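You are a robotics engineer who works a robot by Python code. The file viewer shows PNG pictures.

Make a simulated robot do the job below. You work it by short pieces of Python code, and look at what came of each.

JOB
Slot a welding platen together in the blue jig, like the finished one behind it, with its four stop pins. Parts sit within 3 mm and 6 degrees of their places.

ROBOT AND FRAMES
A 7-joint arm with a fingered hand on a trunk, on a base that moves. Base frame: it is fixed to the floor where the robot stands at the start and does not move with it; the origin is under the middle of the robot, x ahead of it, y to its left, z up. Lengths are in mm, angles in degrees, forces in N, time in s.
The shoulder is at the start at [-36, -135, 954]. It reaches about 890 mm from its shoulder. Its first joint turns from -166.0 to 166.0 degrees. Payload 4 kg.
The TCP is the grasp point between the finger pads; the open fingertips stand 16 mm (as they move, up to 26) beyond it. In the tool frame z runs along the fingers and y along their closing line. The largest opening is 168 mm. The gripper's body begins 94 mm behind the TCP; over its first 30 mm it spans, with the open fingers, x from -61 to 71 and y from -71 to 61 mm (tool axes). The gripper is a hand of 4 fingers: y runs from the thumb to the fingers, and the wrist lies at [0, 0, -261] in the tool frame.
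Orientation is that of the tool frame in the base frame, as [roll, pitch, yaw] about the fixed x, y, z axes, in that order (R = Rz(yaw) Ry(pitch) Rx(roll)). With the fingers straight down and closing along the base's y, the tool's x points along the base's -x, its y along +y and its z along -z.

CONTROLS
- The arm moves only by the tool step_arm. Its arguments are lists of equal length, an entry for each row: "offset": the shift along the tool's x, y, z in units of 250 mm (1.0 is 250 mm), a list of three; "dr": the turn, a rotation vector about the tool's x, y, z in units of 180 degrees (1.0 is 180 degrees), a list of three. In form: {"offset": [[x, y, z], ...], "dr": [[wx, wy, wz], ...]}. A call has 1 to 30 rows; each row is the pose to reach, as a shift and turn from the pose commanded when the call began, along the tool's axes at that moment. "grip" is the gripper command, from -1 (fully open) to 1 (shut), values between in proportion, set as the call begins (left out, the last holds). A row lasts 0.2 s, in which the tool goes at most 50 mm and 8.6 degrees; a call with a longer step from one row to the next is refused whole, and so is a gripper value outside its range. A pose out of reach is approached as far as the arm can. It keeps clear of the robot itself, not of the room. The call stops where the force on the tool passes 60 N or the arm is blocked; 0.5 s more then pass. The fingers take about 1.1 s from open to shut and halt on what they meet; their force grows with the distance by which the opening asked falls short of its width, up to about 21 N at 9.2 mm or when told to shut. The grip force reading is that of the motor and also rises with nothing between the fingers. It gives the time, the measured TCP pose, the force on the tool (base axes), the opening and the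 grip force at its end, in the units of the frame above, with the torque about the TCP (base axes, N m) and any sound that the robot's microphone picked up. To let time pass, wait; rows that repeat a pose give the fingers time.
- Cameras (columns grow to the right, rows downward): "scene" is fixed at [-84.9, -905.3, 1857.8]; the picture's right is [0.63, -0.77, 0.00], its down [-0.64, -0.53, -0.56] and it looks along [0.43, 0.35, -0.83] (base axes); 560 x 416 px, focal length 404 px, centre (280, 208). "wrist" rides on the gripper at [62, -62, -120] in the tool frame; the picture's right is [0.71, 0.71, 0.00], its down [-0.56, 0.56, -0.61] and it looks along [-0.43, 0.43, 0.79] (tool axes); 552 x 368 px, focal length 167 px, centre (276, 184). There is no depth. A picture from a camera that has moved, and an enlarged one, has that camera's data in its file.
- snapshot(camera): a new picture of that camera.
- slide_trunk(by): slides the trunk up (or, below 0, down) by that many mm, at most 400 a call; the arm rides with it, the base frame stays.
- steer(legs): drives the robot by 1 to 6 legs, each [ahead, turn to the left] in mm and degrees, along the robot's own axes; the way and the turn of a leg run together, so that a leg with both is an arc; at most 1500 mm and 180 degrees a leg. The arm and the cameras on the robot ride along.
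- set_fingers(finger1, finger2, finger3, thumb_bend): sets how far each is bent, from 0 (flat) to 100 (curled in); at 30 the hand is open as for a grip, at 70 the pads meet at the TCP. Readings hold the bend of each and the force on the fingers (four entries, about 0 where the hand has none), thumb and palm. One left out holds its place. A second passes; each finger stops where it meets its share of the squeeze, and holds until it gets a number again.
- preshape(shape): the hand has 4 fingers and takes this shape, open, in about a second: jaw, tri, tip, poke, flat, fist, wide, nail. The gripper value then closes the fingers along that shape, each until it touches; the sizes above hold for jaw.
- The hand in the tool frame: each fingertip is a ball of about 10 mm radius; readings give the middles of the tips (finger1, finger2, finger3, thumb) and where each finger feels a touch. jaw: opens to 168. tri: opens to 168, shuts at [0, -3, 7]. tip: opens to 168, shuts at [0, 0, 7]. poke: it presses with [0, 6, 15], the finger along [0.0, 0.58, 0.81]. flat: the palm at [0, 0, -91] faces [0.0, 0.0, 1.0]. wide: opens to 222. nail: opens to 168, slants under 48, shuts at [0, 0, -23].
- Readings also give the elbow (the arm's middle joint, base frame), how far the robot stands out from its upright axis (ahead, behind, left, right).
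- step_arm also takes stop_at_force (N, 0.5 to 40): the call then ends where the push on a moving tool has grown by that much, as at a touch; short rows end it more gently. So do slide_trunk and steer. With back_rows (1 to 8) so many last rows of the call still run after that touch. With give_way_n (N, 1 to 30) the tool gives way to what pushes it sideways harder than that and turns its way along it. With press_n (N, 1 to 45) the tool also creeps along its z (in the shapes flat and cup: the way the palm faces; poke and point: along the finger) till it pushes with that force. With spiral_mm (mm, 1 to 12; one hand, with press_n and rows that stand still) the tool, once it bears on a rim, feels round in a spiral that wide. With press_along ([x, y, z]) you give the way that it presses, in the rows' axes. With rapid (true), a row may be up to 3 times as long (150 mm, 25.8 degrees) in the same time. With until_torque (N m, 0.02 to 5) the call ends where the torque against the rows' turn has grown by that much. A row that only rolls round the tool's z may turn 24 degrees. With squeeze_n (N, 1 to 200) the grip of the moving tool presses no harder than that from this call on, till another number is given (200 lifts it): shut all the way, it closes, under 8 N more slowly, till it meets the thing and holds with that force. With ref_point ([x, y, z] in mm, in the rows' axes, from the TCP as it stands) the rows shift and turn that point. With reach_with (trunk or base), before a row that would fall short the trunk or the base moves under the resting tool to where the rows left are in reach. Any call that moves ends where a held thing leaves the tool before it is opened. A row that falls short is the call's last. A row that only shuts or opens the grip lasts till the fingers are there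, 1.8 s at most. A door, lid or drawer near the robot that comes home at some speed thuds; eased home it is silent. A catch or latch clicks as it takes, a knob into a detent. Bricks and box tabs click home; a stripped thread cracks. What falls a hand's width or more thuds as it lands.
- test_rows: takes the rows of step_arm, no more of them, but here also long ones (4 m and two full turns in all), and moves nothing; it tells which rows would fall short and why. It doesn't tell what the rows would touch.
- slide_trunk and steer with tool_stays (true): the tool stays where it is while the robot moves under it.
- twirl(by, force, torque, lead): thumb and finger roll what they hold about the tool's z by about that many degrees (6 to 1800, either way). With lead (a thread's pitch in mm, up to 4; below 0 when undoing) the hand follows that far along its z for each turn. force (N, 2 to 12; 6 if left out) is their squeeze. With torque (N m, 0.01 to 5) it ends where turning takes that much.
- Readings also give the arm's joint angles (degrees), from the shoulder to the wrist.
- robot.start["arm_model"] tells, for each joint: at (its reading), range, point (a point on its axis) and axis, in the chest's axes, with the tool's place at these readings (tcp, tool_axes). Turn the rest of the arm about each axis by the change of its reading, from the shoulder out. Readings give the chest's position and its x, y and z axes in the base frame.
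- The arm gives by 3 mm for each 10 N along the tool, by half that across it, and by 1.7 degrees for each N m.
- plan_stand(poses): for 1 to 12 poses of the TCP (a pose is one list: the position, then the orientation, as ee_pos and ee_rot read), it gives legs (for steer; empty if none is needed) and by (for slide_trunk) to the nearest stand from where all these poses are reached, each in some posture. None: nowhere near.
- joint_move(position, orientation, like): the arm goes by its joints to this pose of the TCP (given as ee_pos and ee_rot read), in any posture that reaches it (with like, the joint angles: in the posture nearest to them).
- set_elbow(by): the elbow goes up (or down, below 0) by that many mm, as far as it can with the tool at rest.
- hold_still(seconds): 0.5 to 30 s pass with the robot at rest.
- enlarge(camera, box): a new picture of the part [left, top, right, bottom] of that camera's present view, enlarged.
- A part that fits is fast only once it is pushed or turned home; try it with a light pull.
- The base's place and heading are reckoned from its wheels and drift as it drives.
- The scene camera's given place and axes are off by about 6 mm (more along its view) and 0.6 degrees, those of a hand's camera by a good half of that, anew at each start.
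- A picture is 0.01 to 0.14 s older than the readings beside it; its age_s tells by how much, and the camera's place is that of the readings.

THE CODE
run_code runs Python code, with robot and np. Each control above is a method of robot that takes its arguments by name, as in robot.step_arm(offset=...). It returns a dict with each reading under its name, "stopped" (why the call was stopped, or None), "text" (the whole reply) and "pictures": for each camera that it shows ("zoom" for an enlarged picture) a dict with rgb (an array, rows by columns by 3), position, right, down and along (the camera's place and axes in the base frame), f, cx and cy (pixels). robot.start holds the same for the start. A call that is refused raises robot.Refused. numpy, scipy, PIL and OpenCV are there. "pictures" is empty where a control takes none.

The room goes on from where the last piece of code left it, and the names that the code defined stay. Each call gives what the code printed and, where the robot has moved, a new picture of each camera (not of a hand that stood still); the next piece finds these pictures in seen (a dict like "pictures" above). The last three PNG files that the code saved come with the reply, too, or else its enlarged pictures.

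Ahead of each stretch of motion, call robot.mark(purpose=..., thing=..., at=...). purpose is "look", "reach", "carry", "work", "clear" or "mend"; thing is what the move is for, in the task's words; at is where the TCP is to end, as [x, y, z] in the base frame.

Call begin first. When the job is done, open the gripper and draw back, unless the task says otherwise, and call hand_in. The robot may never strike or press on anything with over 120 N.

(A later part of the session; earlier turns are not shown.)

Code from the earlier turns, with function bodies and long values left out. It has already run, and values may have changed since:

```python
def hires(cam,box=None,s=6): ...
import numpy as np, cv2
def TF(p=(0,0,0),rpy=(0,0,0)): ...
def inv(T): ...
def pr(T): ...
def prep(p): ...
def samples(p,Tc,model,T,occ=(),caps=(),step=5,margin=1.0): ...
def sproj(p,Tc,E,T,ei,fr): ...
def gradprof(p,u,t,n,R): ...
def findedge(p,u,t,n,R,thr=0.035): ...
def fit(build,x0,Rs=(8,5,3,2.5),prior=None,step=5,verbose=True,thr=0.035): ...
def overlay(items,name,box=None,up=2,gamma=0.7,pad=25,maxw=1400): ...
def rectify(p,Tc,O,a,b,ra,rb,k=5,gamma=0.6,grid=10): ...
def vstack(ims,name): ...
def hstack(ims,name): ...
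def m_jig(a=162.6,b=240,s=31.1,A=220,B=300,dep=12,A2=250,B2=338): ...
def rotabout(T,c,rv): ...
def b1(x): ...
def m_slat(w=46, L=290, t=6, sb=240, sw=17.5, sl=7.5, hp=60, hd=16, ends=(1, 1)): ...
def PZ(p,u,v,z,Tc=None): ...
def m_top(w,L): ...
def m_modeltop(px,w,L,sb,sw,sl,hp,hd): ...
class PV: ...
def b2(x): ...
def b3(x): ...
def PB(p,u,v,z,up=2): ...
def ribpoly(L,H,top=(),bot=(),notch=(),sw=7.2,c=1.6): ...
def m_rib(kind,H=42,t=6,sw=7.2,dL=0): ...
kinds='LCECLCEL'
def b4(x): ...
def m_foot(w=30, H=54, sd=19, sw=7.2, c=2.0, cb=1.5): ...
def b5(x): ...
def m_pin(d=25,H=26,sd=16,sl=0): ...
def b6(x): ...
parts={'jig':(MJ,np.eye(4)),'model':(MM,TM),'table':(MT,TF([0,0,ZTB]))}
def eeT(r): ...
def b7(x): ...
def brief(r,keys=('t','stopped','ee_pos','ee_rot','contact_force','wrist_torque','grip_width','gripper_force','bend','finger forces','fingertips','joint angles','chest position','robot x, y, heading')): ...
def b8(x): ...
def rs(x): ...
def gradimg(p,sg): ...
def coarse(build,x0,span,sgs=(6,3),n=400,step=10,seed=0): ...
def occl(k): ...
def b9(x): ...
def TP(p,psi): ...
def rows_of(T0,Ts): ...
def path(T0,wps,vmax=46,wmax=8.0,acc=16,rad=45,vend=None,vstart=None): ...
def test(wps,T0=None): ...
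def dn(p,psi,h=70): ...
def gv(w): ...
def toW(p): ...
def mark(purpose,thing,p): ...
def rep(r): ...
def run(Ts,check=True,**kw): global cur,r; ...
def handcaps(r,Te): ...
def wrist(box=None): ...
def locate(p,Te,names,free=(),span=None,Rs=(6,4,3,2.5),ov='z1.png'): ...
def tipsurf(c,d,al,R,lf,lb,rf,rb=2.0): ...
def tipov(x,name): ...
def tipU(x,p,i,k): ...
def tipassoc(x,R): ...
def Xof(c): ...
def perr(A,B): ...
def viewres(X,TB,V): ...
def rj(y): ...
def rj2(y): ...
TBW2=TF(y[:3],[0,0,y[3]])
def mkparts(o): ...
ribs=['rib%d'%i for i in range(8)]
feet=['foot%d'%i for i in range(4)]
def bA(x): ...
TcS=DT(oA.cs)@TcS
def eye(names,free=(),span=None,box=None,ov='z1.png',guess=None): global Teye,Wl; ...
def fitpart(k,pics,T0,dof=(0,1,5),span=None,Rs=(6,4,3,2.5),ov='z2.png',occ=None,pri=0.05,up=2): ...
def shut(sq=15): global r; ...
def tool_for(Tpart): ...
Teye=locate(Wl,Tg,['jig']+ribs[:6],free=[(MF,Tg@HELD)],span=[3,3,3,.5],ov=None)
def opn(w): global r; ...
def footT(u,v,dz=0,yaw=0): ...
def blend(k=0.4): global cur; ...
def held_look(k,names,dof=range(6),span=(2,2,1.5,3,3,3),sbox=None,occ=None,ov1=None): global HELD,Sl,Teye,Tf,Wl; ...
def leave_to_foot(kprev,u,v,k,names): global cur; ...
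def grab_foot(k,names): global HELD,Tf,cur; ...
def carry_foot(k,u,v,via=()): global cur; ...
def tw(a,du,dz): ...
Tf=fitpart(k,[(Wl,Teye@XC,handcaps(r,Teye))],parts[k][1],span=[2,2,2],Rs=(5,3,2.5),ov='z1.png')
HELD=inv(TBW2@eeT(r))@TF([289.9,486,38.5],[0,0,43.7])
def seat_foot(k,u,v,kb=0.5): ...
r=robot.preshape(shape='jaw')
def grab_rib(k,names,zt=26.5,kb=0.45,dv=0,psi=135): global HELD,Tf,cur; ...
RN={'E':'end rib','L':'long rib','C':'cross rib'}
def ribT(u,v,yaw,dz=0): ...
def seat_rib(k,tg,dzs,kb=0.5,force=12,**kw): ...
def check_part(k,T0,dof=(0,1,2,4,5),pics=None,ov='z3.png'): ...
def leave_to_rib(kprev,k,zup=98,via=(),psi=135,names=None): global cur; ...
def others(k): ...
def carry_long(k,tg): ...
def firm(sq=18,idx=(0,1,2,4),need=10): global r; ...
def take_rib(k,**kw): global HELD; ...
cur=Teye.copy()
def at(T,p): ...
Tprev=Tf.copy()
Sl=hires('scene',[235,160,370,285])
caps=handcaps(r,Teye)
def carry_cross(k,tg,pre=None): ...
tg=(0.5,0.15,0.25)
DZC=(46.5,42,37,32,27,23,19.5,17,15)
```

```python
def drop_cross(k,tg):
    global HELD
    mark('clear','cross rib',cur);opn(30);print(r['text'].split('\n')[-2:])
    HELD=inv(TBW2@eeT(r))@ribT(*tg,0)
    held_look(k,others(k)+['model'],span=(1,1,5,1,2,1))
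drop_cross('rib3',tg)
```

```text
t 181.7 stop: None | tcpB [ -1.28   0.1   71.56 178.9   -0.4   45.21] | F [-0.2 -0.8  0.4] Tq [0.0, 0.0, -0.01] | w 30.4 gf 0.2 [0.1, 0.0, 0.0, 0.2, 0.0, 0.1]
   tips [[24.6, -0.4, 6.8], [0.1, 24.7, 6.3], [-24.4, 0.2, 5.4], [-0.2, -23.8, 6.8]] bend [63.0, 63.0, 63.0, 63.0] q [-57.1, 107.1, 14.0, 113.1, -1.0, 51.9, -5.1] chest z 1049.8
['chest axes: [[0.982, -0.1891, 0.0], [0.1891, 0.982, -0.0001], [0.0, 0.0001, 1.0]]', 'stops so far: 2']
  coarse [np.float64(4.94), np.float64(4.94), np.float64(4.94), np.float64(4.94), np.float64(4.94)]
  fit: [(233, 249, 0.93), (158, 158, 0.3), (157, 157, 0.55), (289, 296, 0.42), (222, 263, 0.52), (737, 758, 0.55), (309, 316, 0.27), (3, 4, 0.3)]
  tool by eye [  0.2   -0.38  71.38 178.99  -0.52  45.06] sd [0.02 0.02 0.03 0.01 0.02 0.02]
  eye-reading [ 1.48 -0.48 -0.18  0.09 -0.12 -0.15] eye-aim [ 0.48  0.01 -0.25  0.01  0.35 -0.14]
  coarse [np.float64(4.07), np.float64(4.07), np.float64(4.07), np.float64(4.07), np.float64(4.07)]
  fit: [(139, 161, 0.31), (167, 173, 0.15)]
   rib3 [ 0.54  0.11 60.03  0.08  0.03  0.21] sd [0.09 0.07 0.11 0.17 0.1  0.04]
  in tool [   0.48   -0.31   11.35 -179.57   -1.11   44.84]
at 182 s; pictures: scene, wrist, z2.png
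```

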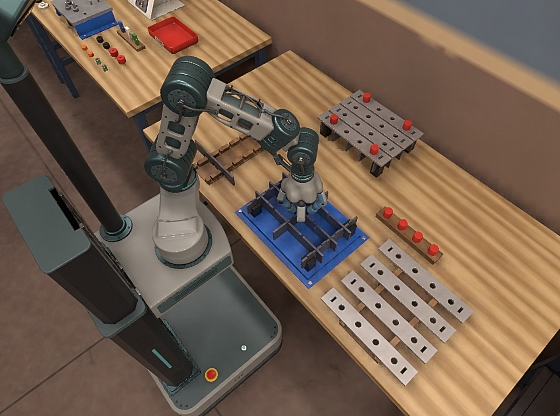

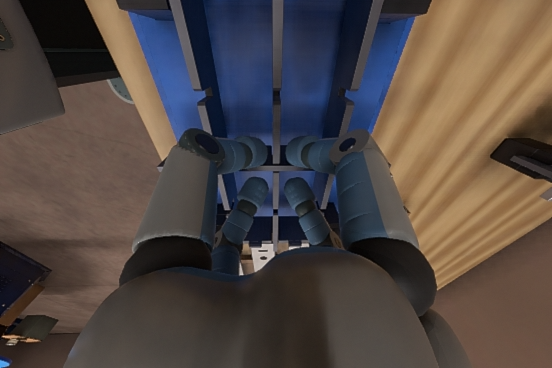

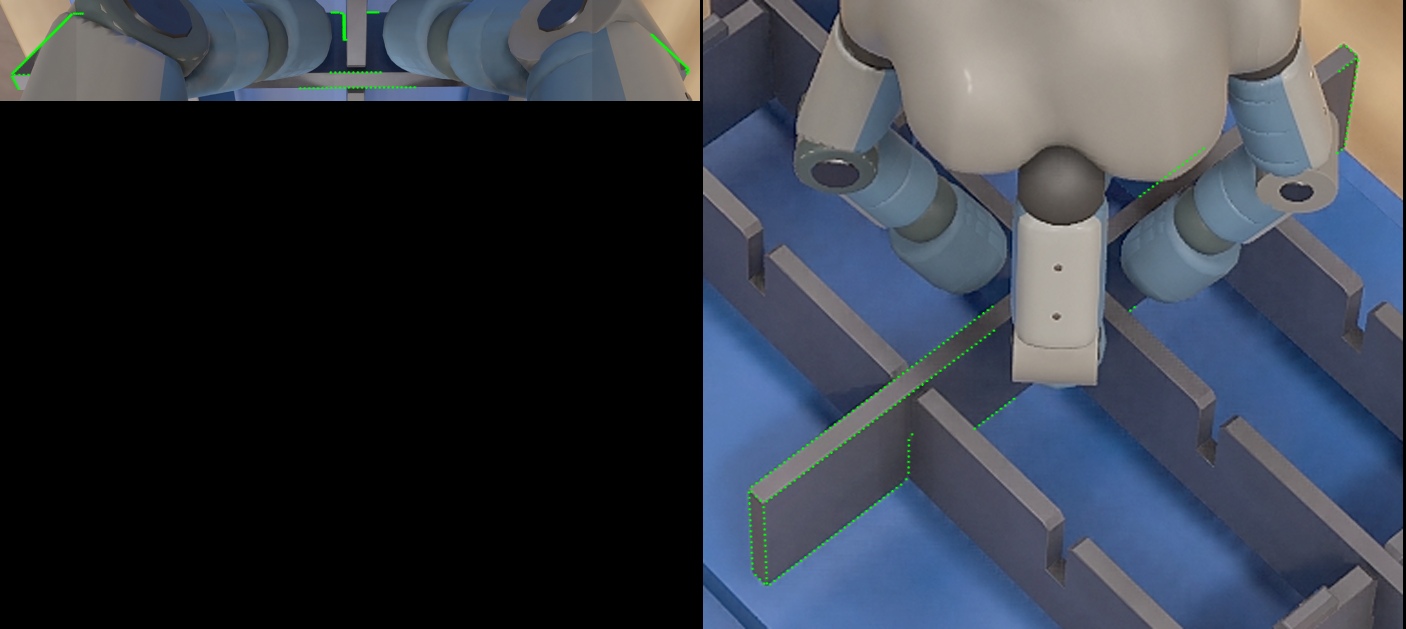

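```python
def go_to_rib(k,zup=100,psi=135):
    p0=cur[:3,3];ps0=pr(cur)[5]
    T=parts[k][1];H=TP([T[0,3],T[1,3],62],psi);d=p0[:2]-T[:2,3];d/=np.linalg.norm(d)
    mark('reach',RN[kinds[int(k[3])]],H)
    run(path(cur,[TP([p0[0],p0[1],zup+6],ps0),TP([T[0,3]+d[0]*18,T[1,3]+d[1]*18,zup-8],psi),H],vmax=46,acc=14,rad=[18,30]))
    eye(['jig']+feet+ribs+['model'],span=[4,4,4,.7],ov=None)
blend(0.4)
go_to_rib('rib5')
take_rib('rib5',zt=27.2,kb=0.6)
tg=(0.5,-59.85,0.22)
carry_cross('rib5',tg)
```

```text
t 185.4 stop: None | tcpB [115.72 359.02  62.86 180.    -0.1  135.41] | F [ 0.4  0.8 -0.7] Tq [0.02, 0.01, -0.02] | w 30.4 gf 0.1 [0.0, 0.1, 0.1, 0.0, 0.0, 0.0]
   tips [[24.6, -0.4, 6.8], [0.1, 24.7, 6.3], [-24.4, 0.2, 5.4], [0.3, -24.8, 6.8]] bend [63.0, 63.0, 63.0, 63.0] q [-78.7, 68.8, 25.8, 97.7, -0.3, 56.5, -35.9] chest z 1049.1
  coarse [np.float64(5.34), np.float64(5.34), np.float64(5.34), np.float64(5.34), np.float64(5.34)]
  fit: [(377, 378, 0.47), (241, 242, 0.68), (97, 121, 0.39), (70, 71, 1.51), (58, 58, 0.27), (115, 164, 0.13)]
  tool by eye [117.41 360.12  62.2  179.81  -0.08 135.24] sd [0.1  0.16 0.22 0.03 0.07 0.02]
  eye-reading [ 1.69  1.1  -0.66 -0.19  0.02 -0.18] eye-aim [-0.02  0.07  0.2  -0.19 -0.08  0.24]
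t 186.5 stop: None | tcpB [114.41 360.72  27.46 179.9   -0.1  135.41] | F [ 1.3 -0.8 -0.1] Tq [0.01, 0.01, 0.0] | w 30.4 gf 0.0 [0.0, 0.1, 0.1, 0.0, 0.1, 0.1]
   tips [[24.6, -0.4, 6.8], [0.1, 24.7, 6.3], [-24.4, 0.2, 5.4], [0.3, -24.8, 6.8]] bend [63.0, 63.0, 63.0, 63.0] q [-78.8, 68.8, 29.3, 99.9, -0.3, 50.8, -35.8] chest z 1049.1
  coarse [np.float64(5.72), np.float64(5.72), np.float64(5.72), np.float64(5.72), np.float64(5.72)]
  fit: [(278, 278, 0.49), (27, 27, 0.22), (190, 200, 0.24), (6, 10, 2.52)]
  tool by eye [115.88 360.92  27.8  179.68  -0.04 135.15] sd [0.13 0.08 0.18 0.03 0.05 0.05]
  eye-reading [ 1.47  0.2   0.34 -0.22  0.06 -0.26] eye-aim [-1.56  0.87  0.6  -0.32 -0.04  0.15]
rib in tool [  -1.72    0.5    -2.49 -179.8    -0.26   45.15] offset in bench [ 1.56 -0.87  2.49]
  fit: [(214, 224, 0.22)]
   rib5 [117.43 360.11  30.29   0.     0.    89.99] sd [0.07 0.04 0.04]
offset [ 1.56 -0.81  2.49]
t 188.6 stop: None | tcpB [115.28 359.25  27.36 179.9   -0.1  135.41] | F [-0.  -0.4 -0.5] Tq [-0.02, 0.0, 0.0] | w 10.0 gf 18.0 [16.4, 16.4, 15.1, 0.0, 15.5, 0.0]
   tips [[11.4, -0.2, 5.6], [-0.7, 13.5, 6.2], [-14.4, -0.7, 6.3], [0.4, -12.0, 6.6]] bend [69.0, 68.0, 68.0, 68.0] q [-78.7, 68.9, 29.2, 100.0, -0.3, 50.7, -36.0] chest z 1049.1
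   touch [[8.0, 3.7, 5.4], [6.1, 9.4, 6.0], [-9.2, -4.5, 5.8], [-4.5, -8.2, 6.1]]
t 193.5 stop: None | tcpB [  2.54 -57.72 108.16 179.8    0.    45.21] | F [ 0.8  0.2 -3.6] Tq [0.0, -0.02, -0.02] | w 10.4 gf 17.3 [18.3, 17.5, 16.2, 0.0, 16.5, 0.1]
   tips [[11.4, -0.2, 5.6], [-0.7, 13.5, 6.2], [-14.4, -0.7, 6.3], [0.4, -12.0, 6.6]] bend [69.0, 68.0, 68.0, 68.0] q [-49.4, 105.0, 16.1, 101.9, -0.2, 61.7, -11.5] chest z 1048.9
  coarse [np.float64(5.01), np.float64(5.01), np.float64(5.01), np.float64(5.01), np.float64(5.01)]
  fit: [(266, 276, 0.35), (360, 361, 0.23), (574, 575, 0.4), (350, 351, 0.59), (374, 374, 0.38)]
  tool by eye [  1.62 -57.57 107.82 179.75   0.12  45.24] sd [0.04 0.04 0.06 0.01 0.03 0.03]
  eye-reading [-0.92  0.15 -0.33 -0.05  0.12  0.03] eye-aim [ 0.32  0.72  1.31  0.08  0.16 -0.14]
  coarse [np.float64(4.13), np.float64(4.13), np.float64(4.13), np.float64(4.13), np.float64(4.13)]
  fit: [(254, 274, 0.15), (185, 190, 0.19)]
   rib5 [  0.57 -57.72 111.64  -0.3   -0.17   0.2 ] sd [0.12 0.05 0.06 0.08 0.07 0.04]
  in tool [ -0.85  -0.63  -3.82 179.96   0.08  45.03]
at 194 s; pictures: scene, wrist, z1.png, z2.png
```

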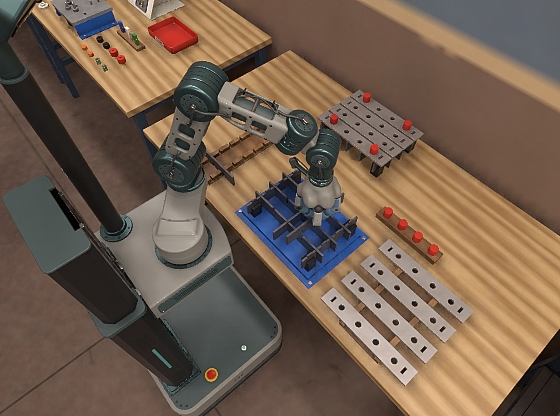

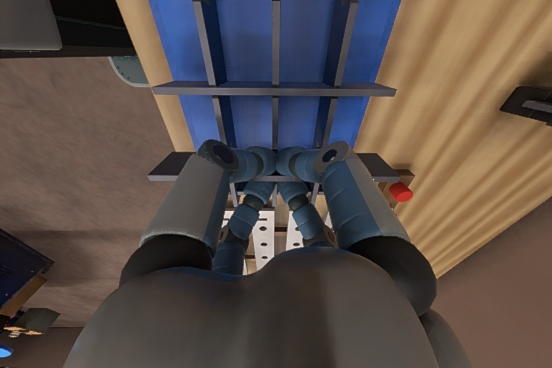

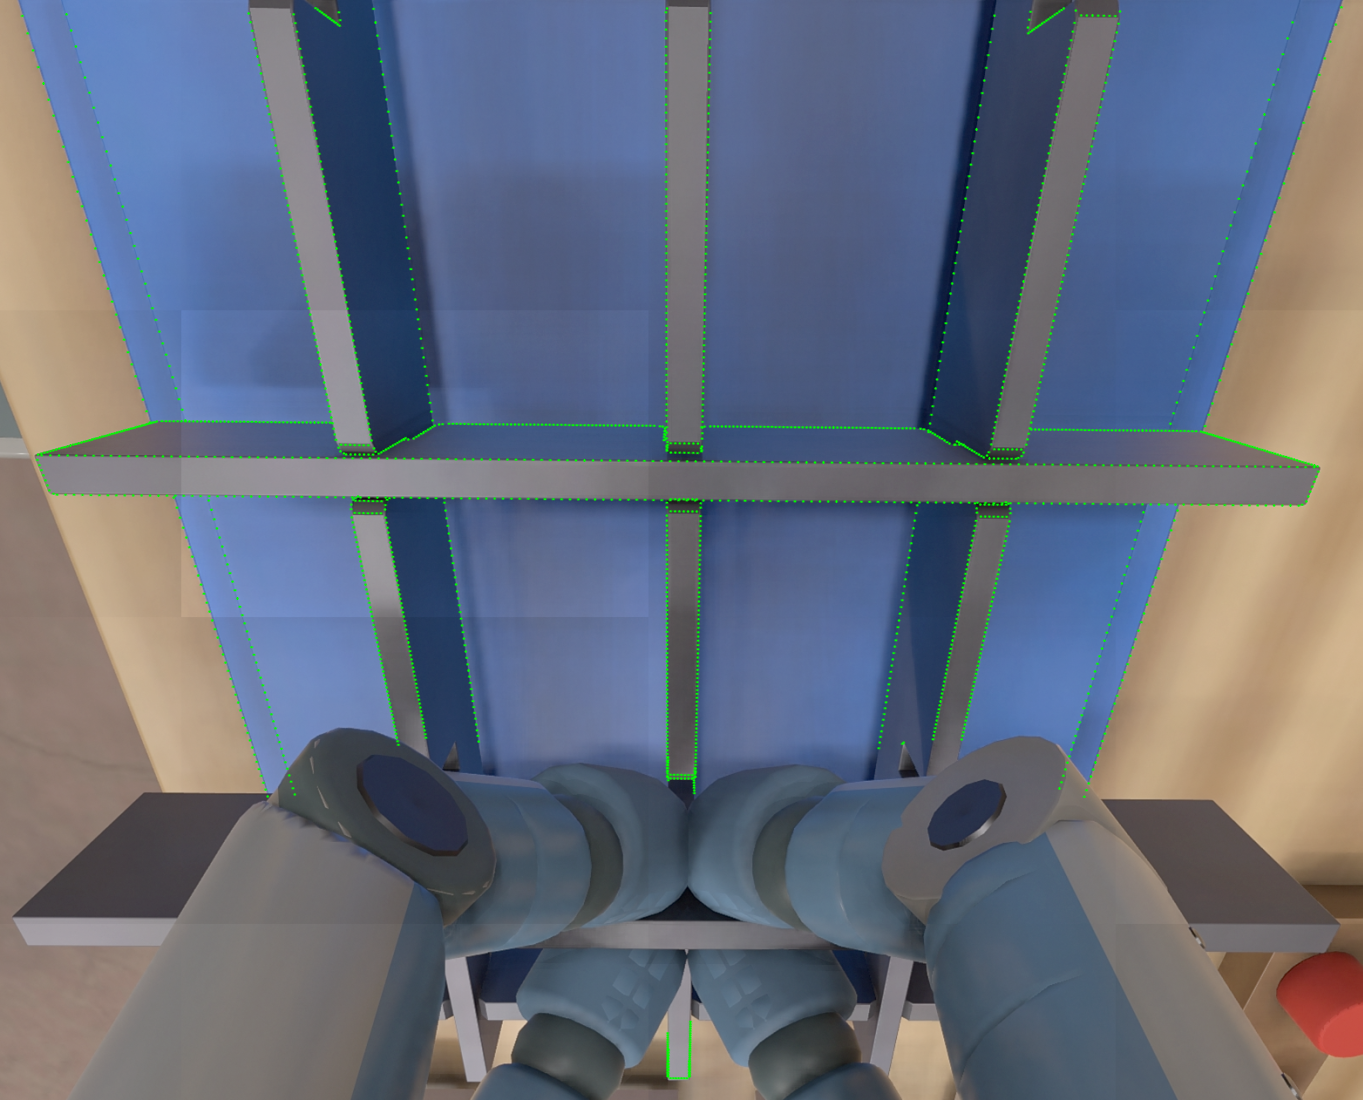

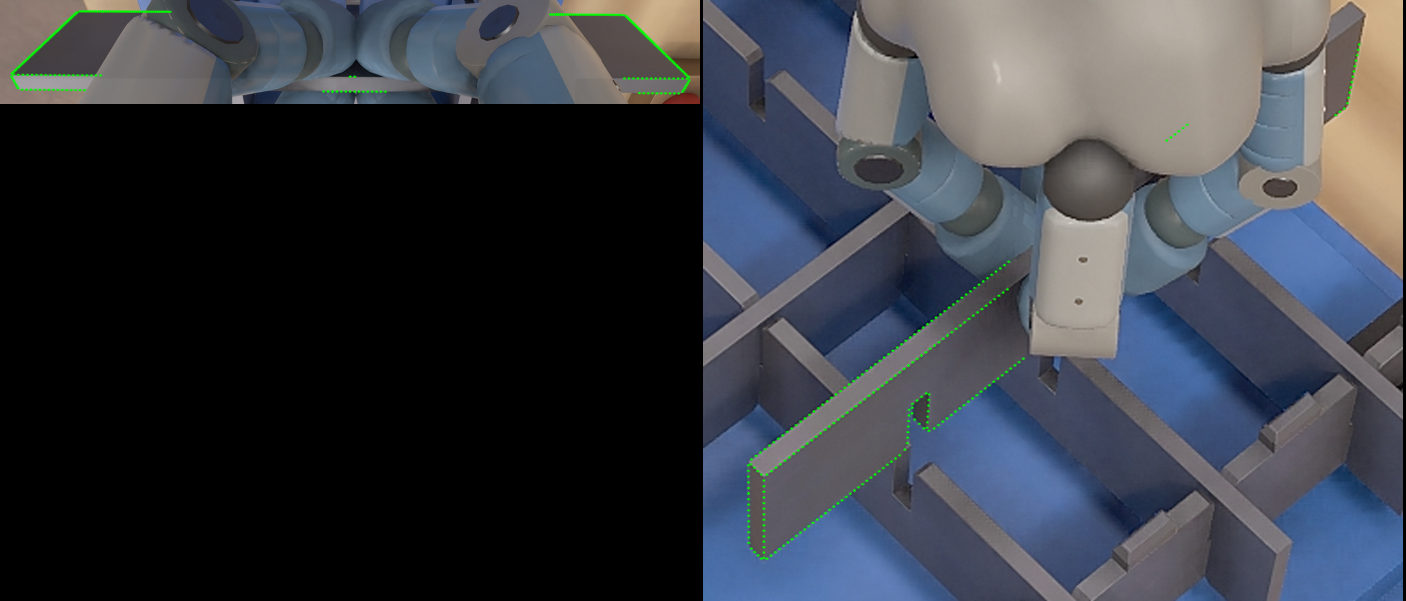

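```python
DZC=(47,42.5,37.5,32,27,23,20,17.5,15.7)
seat_rib('rib5',tg,DZC,kb=0.6,force=14)
assert r['stopped'] is None and (TBW2@eeT(r)@HELD)[2,3]<78.5
drop_cross('rib5',tg)
```

```text
t 195.8 stop: None | tcpB [  1.39 -59.86  71.56 179.9    0.    45.41] | F [ 0.8  2.9 -2.8] Tq [0.02, 0.0, -0.01] | w 10.6 gf 18.1 [20.3, 18.7, 16.2, 0.1, 18.1, 0.1]
   tips [[11.4, -0.2, 5.6], [-0.7, 13.5, 6.2], [-14.4, -0.7, 6.3], [0.4, -12.0, 6.6]] bend [69.0, 68.0, 68.0, 68.0] q [-49.5, 105.3, 19.7, 104.6, -0.3, 55.5, -11.8] chest z 1048.9
   rib by reading [  0.35 -60.01  75.37  -0.11  -0.16   0.38]
t 196.8 stop: None | tcpB [  1.35 -60.17  71.56 179.8    0.    45.31] | F [-0.8  0.2  0. ] Tq [0.0, -0.04, -0.02] | w 30.8 gf 0.1 [0.0, 0.1, 0.1, 0.1, 0.0, 0.1]
   tips [[23.5, -0.1, 6.7], [-0.3, 24.8, 7.1], [-24.9, -0.3, 6.1], [0.4, -24.3, 7.5]] bend [63.0, 63.0, 63.0, 63.0] q [-49.5, 105.3, 19.7, 104.6, -0.2, 55.4, -11.8] chest z 1048.9
['chest axes: [[0.9819, -0.1893, 0.0], [0.1893, 0.9819, -0.0001], [0.0, 0.0001, 1.0]]', 'stops so far: 2']
  coarse [np.float64(5.07), np.float64(5.07), np.float64(5.07), np.float64(5.07), np.float64(5.07)]
  fit: [(185, 202, 1.22), (241, 248, 0.39), (145, 145, 1.22), (625, 625, 0.32), (429, 438, 0.53), (269, 270, 0.3)]
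  tool by eye [  1.14 -60.34  71.88 179.74   0.06  45.23] sd [0.02 0.02 0.05 0.01 0.03 0.03]
  eye-reading [-0.21 -0.17  0.32 -0.06  0.06 -0.09] eye-aim [-0.4  -0.66 -0.01 -0.36  0.03 -0.03]
  coarse [np.float64(4.25), np.float64(4.25), np.float64(4.25), np.float64(4.25), np.float64(4.25)]
  fit: [(154, 187, 0.29), (150, 165, 0.13)]
   rib5 [  0.44 -59.66  60.14   0.12   0.     0.42] sd [0.11 0.07 0.1  0.18 0.1  0.05]
  in tool [   0.     -1.03   11.73 -179.65   -0.15   44.8 ]
at 197 s; pictures: scene, wrist, z2.png
```

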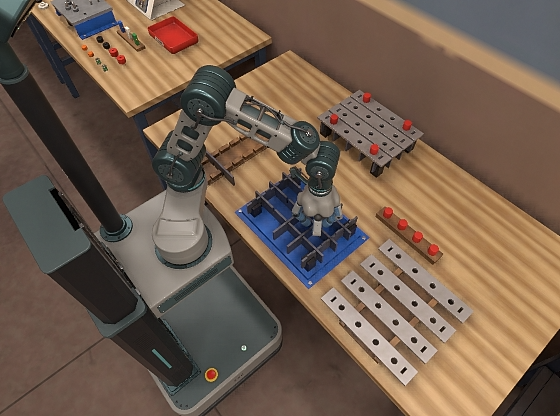

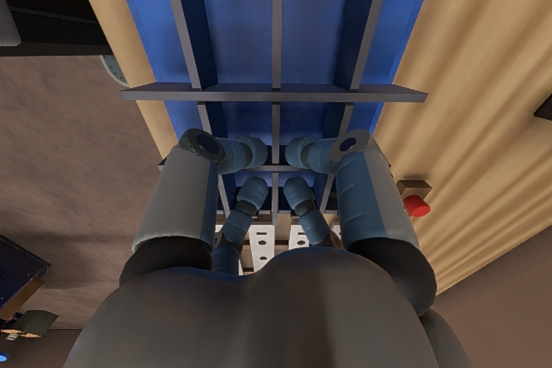

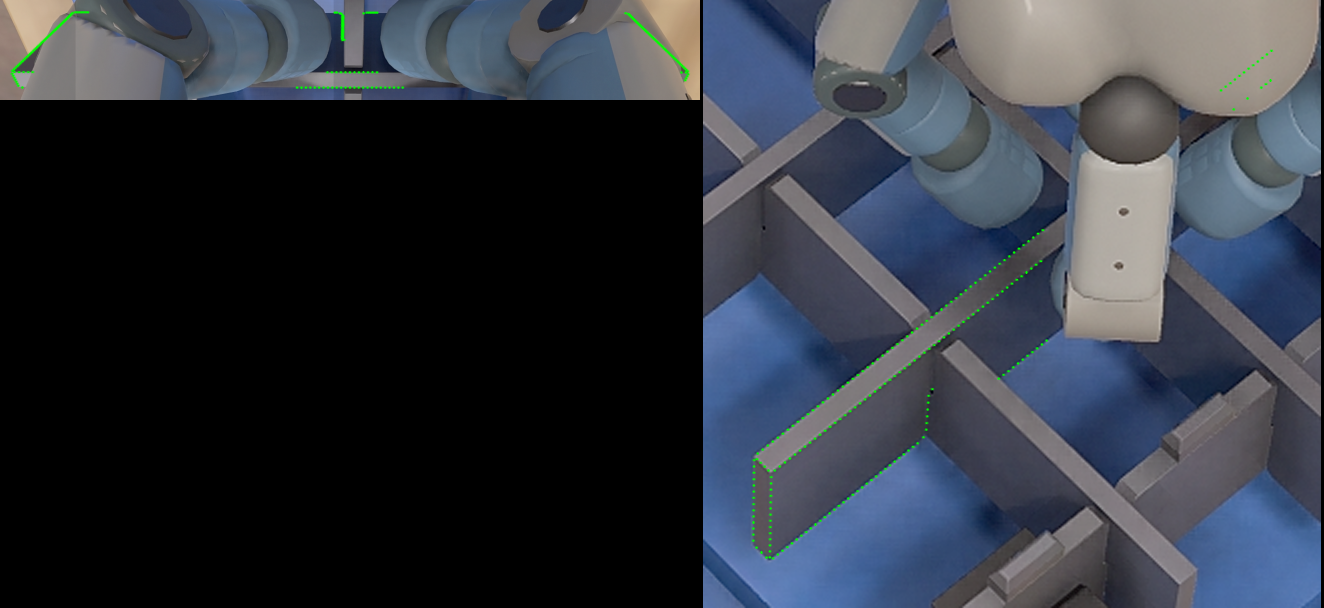

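```python
blend(0.4)
test([TP([1,-60,106],45),TP([-60,342,92],135),TP([-62.5,360,62],135),TP([-62.5,360,27],135),TP([-62.5,360,80],135),TP([-30,330,124],130),TP([0,74,126],45),TP([0,60,72],45)])
go_to_rib('rib1')
take_rib('rib1',zt=27.2,kb=0.6)
tg=(0.5,60.2,0.28)
carry_cross('rib1',tg,pre=[TF([0,0,52])@cur,TP([-28,328,124],130)])
```

```text
every row is in reach
t 200.5 stop: None | tcpB [ -64.96  360.01   61.36 -179.9    -0.1   135.21] | F [-0.7 -0.6  0.1] Tq [-0.01, -0.02, -0.01] | w 30.5 gf 0.1 [0.0, 0.0, 0.0, 0.0, 0.1, 0.1]
   tips [[24.8, -0.4, 5.8], [-0.3, 24.8, 7.1], [-24.9, -0.3, 6.1], [0.4, -24.3, 7.5]] bend [63.0, 63.0, 63.0, 63.0] q [-93.1, 78.9, -0.3, 133.3, 0.0, 47.1, -31.8] chest z 1048.9
  coarse [np.float64(5.27), np.float64(5.27), np.float64(5.27), np.float64(5.27), np.float64(5.27)]
  fit: [(467, 467, 0.59), (309, 324, 0.82), (3, 3, 0.7), (244, 251, 0.38), (92, 123, 0.7), (126, 127, 0.39), (404, 417, 0.28), (15, 15, 0.65), (482, 580, 1.08), (310, 315, 0.55)]
  tool by eye [ -63.31  360.54   61.63 -179.84   -0.01  135.07] sd [0.06 0.06 0.1  0.01 0.03 0.01]
  eye-reading [ 1.65  0.53  0.27  0.06  0.09 -0.14] eye-aim [-0.83  0.49 -0.37  0.16 -0.01  0.07]
t 201.7 stop: None | tcpB [ -63.64  360.05   27.86 -179.9    -0.1   135.21] | F [-1.   0.3  0.2] Tq [-0.02, 0.01, -0.02] | w 30.5 gf 0.1 [0.0, 0.0, 0.0, 0.1, 0.1, 0.0]
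   tips [[24.8, -0.4, 5.8], [-0.3, 24.8, 7.1], [-24.9, -0.3, 6.1], [0.4, -24.3, 7.5]] bend [63.0, 63.0, 63.0, 63.0] q [-98.7, 85.1, 8.3, 131.5, -0.1, 40.3, -32.3] chest z 1049.0
  coarse [np.float64(5.33), np.float64(5.33), np.float64(5.33), np.float64(5.33), np.float64(5.33)]
  fit: [(392, 392, 0.68), (94, 94, 0.67), (8, 8, 1.3), (134, 136, 0.45), (190, 201, 0.31), (34, 36, 0.98), (271, 275, 0.23), (300, 362, 1.0), (233, 240, 0.76)]
  tool by eye [ -62.53  360.68   27.84 -179.9    -0.22  135.09] sd [0.07 0.06 0.11 0.02 0.03 0.02]
  eye-reading [ 1.11  0.63 -0.02  0.   -0.12 -0.12] eye-aim [-0.06  0.63  0.64  0.1  -0.22  0.09]
rib in tool [ -0.47  -0.41  -2.46 179.77  -0.09  45.09] offset in bench [ 0.06 -0.63  2.45]
  fit: [(214, 227, 0.18)]
   rib1 [-62.48 360.03  30.29   0.     0.    90.04] sd [0.06 0.04 0.04]
offset [ 0.05 -0.64  2.45]
t 203.0 stop: None | tcpB [ -63.87  360.21   27.96 -179.9    -0.1   135.21] | F [-0.6  0.4 -0.5] Tq [0.01, 0.02, 0.02] | w 12.4 gf 16.6 [1.9, 1.6, 1.6, 0.0, 1.5, 0.0]
   tips [[13.7, 0.0, 7.4], [-0.4, 18.5, 6.1], [-17.0, -0.2, 7.3], [-0.1, -14.4, 6.0]] bend [68.0, 66.0, 66.0, 67.0] q [-98.7, 85.1, 8.3, 131.6, -0.1, 40.3, -32.3] chest z 1049.0
   touch [[7.8, 5.7, 7.0], [5.8, 12.1, 5.9], [-11.8, -5.4, 6.4], [-6.2, -8.4, 6.4]]
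  forces [13.0, 14.9, 15.6, 0.0, 18.1, 0.0]
t 207.8 stop: None | tcpB [  -1.58   58.76  106.36 -179.9    -0.3    45.41] | F [ 0.1  0.4 -4.4] Tq [-0.01, 0.01, 0.02] | w 10.9 gf 18.0 [14.6, 16.2, 17.3, 0.1, 19.6, 0.0]
   tips [[12.9, -0.4, 4.6], [-0.3, 14.8, 5.7], [-14.7, -0.2, 6.4], [-0.1, -11.9, 6.3]] bend [69.0, 68.0, 68.0, 68.0] q [-64.7, 106.6, 7.0, 114.6, -0.9, 58.5, 2.5] chest z 1049.3
  coarse [np.float64(5.07), np.float64(5.06), np.float64(5.06), np.float64(5.06), np.float64(5.06)]
  fit: [(538, 545, 1.05), (295, 333, 1.31), (290, 315, 1.5), (299, 304, 0.32), (161, 198, 0.87), (5, 5, 0.47), (559, 559, 0.48), (84, 84, 0.39), (996, 1083, 0.71), (278, 279, 0.18), (208, 252, 0.21)]
  tool by eye [  -0.45   59.59  105.52 -179.77   -0.29   45.38] sd [0.02 0.02 0.04 0.01 0.01 0.02]
  eye-reading [ 1.13  0.83 -0.84  0.13  0.01 -0.03] eye-aim [-1.59 -0.66 -1.02  0.13 -0.07  0.05]
  coarse [np.float64(4.29), np.float64(4.29), np.float64(4.29), np.float64(4.29), np.float64(4.28)]
  fit: [(244, 256, 0.06), (203, 206, 0.15)]
   rib1 [ -0.78  59.13 108.84   0.99  -0.63   0.92] sd [0.11 0.04 0.06 0.08 0.06 0.04]
  in tool [  -0.54    0.08   -3.32 -179.38    0.58   44.45]
at 208 s; pictures: scene, wrist, z1.png, z2.png
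```

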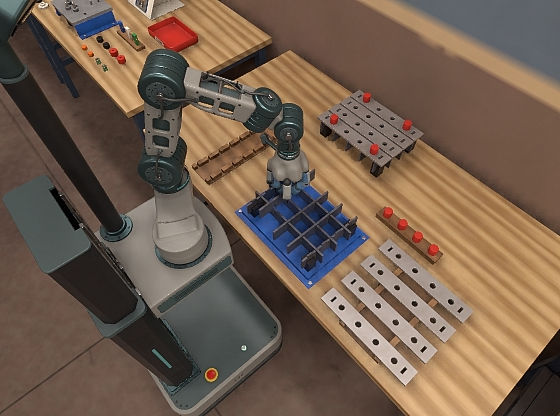

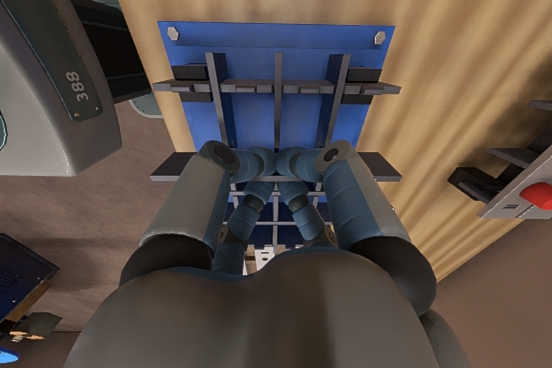

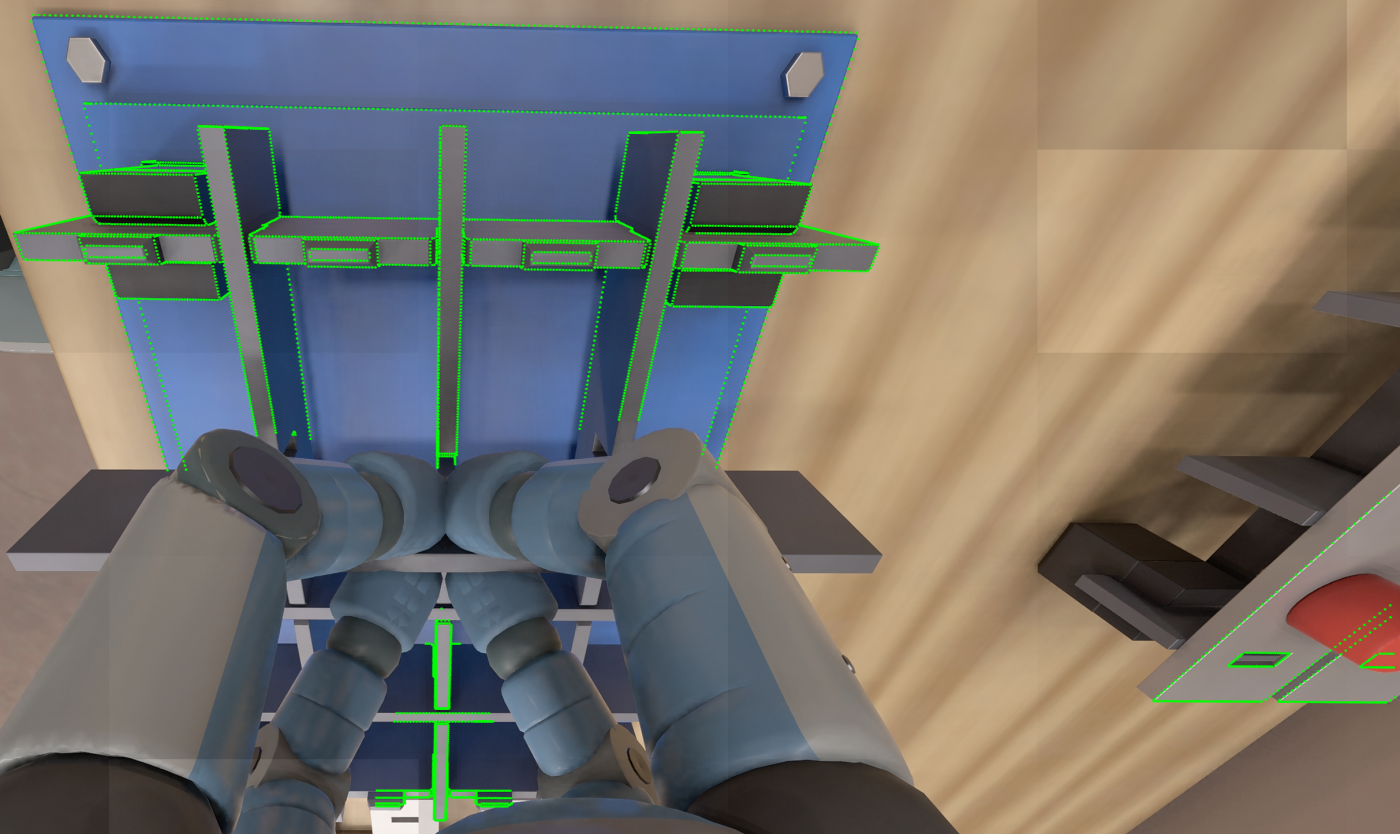

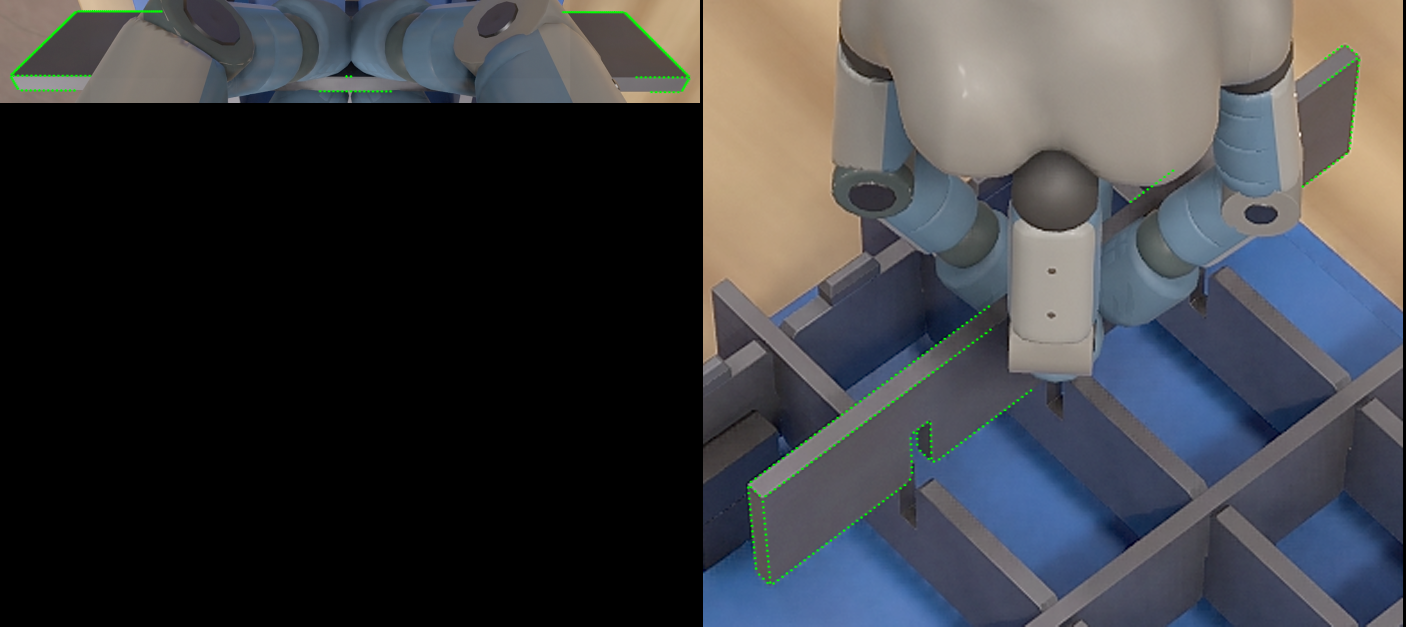

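```python
tg=(0.5,60.2,0.28); DZC=(46.5,42,37.5,32,27,23,20,17.5,15.3)
seat_rib('rib1',tg,DZC,kb=0.65,force=14)
print(r['stopped'], (TBW2@eeT(r)@HELD)[2,3])
```

```text
t 210.1 stop: None | tcpB [   0.84   61.12   72.76 -179.9     0.9    44.71] | F [-0.6  0.6 -3.2] Tq [0.0, 0.01, 0.0] | w 11.4 gf 18.5 [15.1, 17.1, 18.4, 0.0, 21.5, 0.0]
   tips [[12.9, -0.4, 4.6], [0.3, 14.4, 5.4], [-14.7, -0.2, 6.4], [-0.3, -12.0, 4.3]] bend [69.0, 68.0, 68.0, 68.0] q [-65.1, 105.1, 10.9, 117.0, 1.4, 52.3, 3.4] chest z 1049.3
   rib by reading [ 0.55 60.72 76.09  0.06  0.13  0.26]
None 76.08940609122439
at 210 s; pictures: scene, wrist
```

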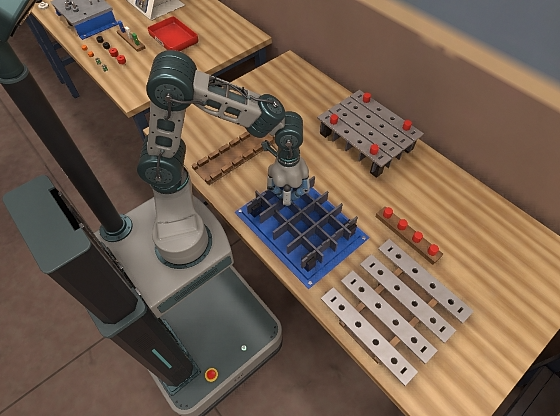

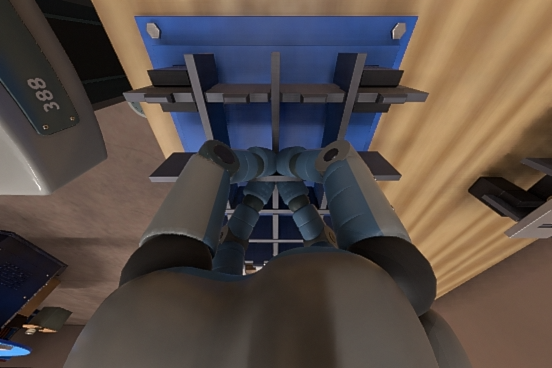

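```python
assert r['stopped'] is None and (TBW2@eeT(r)@HELD)[2,3]<78.5
drop_cross('rib1',tg)
import inspect
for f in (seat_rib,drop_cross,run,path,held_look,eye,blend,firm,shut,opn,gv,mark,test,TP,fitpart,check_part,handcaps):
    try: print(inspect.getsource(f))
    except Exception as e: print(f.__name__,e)
```

```text
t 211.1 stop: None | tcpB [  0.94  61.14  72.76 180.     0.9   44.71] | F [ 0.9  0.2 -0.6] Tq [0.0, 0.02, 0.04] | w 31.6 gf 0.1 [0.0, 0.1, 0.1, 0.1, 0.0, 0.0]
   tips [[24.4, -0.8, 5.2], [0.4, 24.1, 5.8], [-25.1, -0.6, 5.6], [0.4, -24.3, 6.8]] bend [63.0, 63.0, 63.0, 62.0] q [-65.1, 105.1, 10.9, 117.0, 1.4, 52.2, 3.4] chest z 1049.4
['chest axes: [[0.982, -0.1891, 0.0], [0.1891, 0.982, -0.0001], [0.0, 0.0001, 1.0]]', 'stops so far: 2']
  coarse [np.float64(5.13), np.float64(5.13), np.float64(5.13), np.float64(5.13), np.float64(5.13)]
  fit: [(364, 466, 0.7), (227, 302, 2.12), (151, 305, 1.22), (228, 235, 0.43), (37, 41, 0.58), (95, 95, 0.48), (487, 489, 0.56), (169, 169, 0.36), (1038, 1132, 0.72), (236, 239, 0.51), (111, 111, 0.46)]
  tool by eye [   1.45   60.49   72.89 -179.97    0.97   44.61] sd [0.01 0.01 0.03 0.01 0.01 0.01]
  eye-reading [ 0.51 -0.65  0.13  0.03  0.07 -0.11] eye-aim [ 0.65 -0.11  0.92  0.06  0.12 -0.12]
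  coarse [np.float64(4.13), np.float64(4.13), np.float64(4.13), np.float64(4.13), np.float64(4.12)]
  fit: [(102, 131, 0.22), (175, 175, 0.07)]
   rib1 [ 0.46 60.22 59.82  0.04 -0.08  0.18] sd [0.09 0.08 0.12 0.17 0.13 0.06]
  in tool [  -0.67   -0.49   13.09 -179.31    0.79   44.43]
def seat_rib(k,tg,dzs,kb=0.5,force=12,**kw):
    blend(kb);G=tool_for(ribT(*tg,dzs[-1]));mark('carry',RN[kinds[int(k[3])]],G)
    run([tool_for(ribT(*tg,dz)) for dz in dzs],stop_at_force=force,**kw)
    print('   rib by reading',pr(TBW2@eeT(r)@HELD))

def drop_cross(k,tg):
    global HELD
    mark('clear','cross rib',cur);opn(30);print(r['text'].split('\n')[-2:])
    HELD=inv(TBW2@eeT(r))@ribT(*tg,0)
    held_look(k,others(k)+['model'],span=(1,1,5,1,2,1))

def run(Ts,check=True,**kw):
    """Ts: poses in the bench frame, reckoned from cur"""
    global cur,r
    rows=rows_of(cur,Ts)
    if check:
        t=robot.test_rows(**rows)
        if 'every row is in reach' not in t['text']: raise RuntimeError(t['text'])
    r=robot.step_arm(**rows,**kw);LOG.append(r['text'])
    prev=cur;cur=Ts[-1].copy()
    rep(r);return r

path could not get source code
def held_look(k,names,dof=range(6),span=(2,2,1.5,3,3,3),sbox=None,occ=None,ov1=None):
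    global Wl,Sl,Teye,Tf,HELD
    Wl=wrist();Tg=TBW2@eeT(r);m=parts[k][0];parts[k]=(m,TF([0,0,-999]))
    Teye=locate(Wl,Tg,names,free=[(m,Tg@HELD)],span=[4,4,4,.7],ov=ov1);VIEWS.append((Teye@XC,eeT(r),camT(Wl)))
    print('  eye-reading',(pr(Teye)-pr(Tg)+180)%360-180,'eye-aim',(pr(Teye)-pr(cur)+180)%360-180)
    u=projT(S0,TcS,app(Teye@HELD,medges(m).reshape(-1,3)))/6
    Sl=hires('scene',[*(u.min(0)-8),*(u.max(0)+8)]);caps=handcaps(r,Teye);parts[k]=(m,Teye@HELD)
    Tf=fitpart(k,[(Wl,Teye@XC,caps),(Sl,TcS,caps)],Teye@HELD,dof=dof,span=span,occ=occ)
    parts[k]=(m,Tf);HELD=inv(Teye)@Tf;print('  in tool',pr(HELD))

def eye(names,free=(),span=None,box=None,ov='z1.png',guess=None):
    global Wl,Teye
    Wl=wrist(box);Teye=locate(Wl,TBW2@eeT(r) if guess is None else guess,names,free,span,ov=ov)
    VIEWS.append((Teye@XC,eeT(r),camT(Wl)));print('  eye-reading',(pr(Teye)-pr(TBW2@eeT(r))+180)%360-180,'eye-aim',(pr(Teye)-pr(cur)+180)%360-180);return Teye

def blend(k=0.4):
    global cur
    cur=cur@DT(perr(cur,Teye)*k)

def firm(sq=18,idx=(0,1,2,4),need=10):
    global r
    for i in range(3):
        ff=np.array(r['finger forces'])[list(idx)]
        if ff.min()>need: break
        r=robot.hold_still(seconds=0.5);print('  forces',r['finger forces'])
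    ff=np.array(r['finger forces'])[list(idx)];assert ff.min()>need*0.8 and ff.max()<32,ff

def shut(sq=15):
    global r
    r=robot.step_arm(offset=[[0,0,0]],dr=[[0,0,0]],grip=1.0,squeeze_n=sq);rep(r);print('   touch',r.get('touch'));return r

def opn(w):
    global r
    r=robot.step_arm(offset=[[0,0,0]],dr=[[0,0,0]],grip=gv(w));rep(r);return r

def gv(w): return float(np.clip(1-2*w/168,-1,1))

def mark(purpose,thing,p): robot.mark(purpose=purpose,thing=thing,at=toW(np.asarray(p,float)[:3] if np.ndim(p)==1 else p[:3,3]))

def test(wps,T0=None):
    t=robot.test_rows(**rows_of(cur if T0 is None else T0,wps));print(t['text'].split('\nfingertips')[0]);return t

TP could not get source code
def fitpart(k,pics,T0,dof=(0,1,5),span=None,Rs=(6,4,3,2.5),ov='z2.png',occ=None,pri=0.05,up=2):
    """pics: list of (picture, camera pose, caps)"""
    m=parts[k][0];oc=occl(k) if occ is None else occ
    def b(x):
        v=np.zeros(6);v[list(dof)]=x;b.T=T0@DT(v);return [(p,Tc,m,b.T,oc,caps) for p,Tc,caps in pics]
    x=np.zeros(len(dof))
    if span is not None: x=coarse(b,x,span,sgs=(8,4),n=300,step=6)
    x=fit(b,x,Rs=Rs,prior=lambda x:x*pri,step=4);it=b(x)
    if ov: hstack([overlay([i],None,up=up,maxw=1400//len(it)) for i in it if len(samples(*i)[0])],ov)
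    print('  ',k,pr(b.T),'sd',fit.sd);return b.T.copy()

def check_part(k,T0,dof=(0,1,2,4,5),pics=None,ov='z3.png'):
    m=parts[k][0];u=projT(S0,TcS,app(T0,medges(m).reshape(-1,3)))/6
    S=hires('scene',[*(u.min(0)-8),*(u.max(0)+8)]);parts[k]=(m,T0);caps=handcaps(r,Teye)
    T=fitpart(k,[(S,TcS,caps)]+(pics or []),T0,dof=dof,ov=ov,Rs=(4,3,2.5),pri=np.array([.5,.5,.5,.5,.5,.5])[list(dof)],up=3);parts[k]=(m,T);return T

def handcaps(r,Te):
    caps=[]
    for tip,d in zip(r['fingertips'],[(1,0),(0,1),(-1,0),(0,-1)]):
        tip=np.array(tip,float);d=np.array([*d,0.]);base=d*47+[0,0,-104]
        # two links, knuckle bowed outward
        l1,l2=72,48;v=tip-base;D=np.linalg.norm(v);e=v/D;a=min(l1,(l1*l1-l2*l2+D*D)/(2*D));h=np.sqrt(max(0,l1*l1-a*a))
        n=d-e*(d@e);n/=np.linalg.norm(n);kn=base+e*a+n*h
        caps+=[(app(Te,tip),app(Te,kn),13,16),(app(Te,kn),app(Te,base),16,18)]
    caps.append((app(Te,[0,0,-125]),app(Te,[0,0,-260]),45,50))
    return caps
at 211 s; pictures: scene, wrist, z2.png
```

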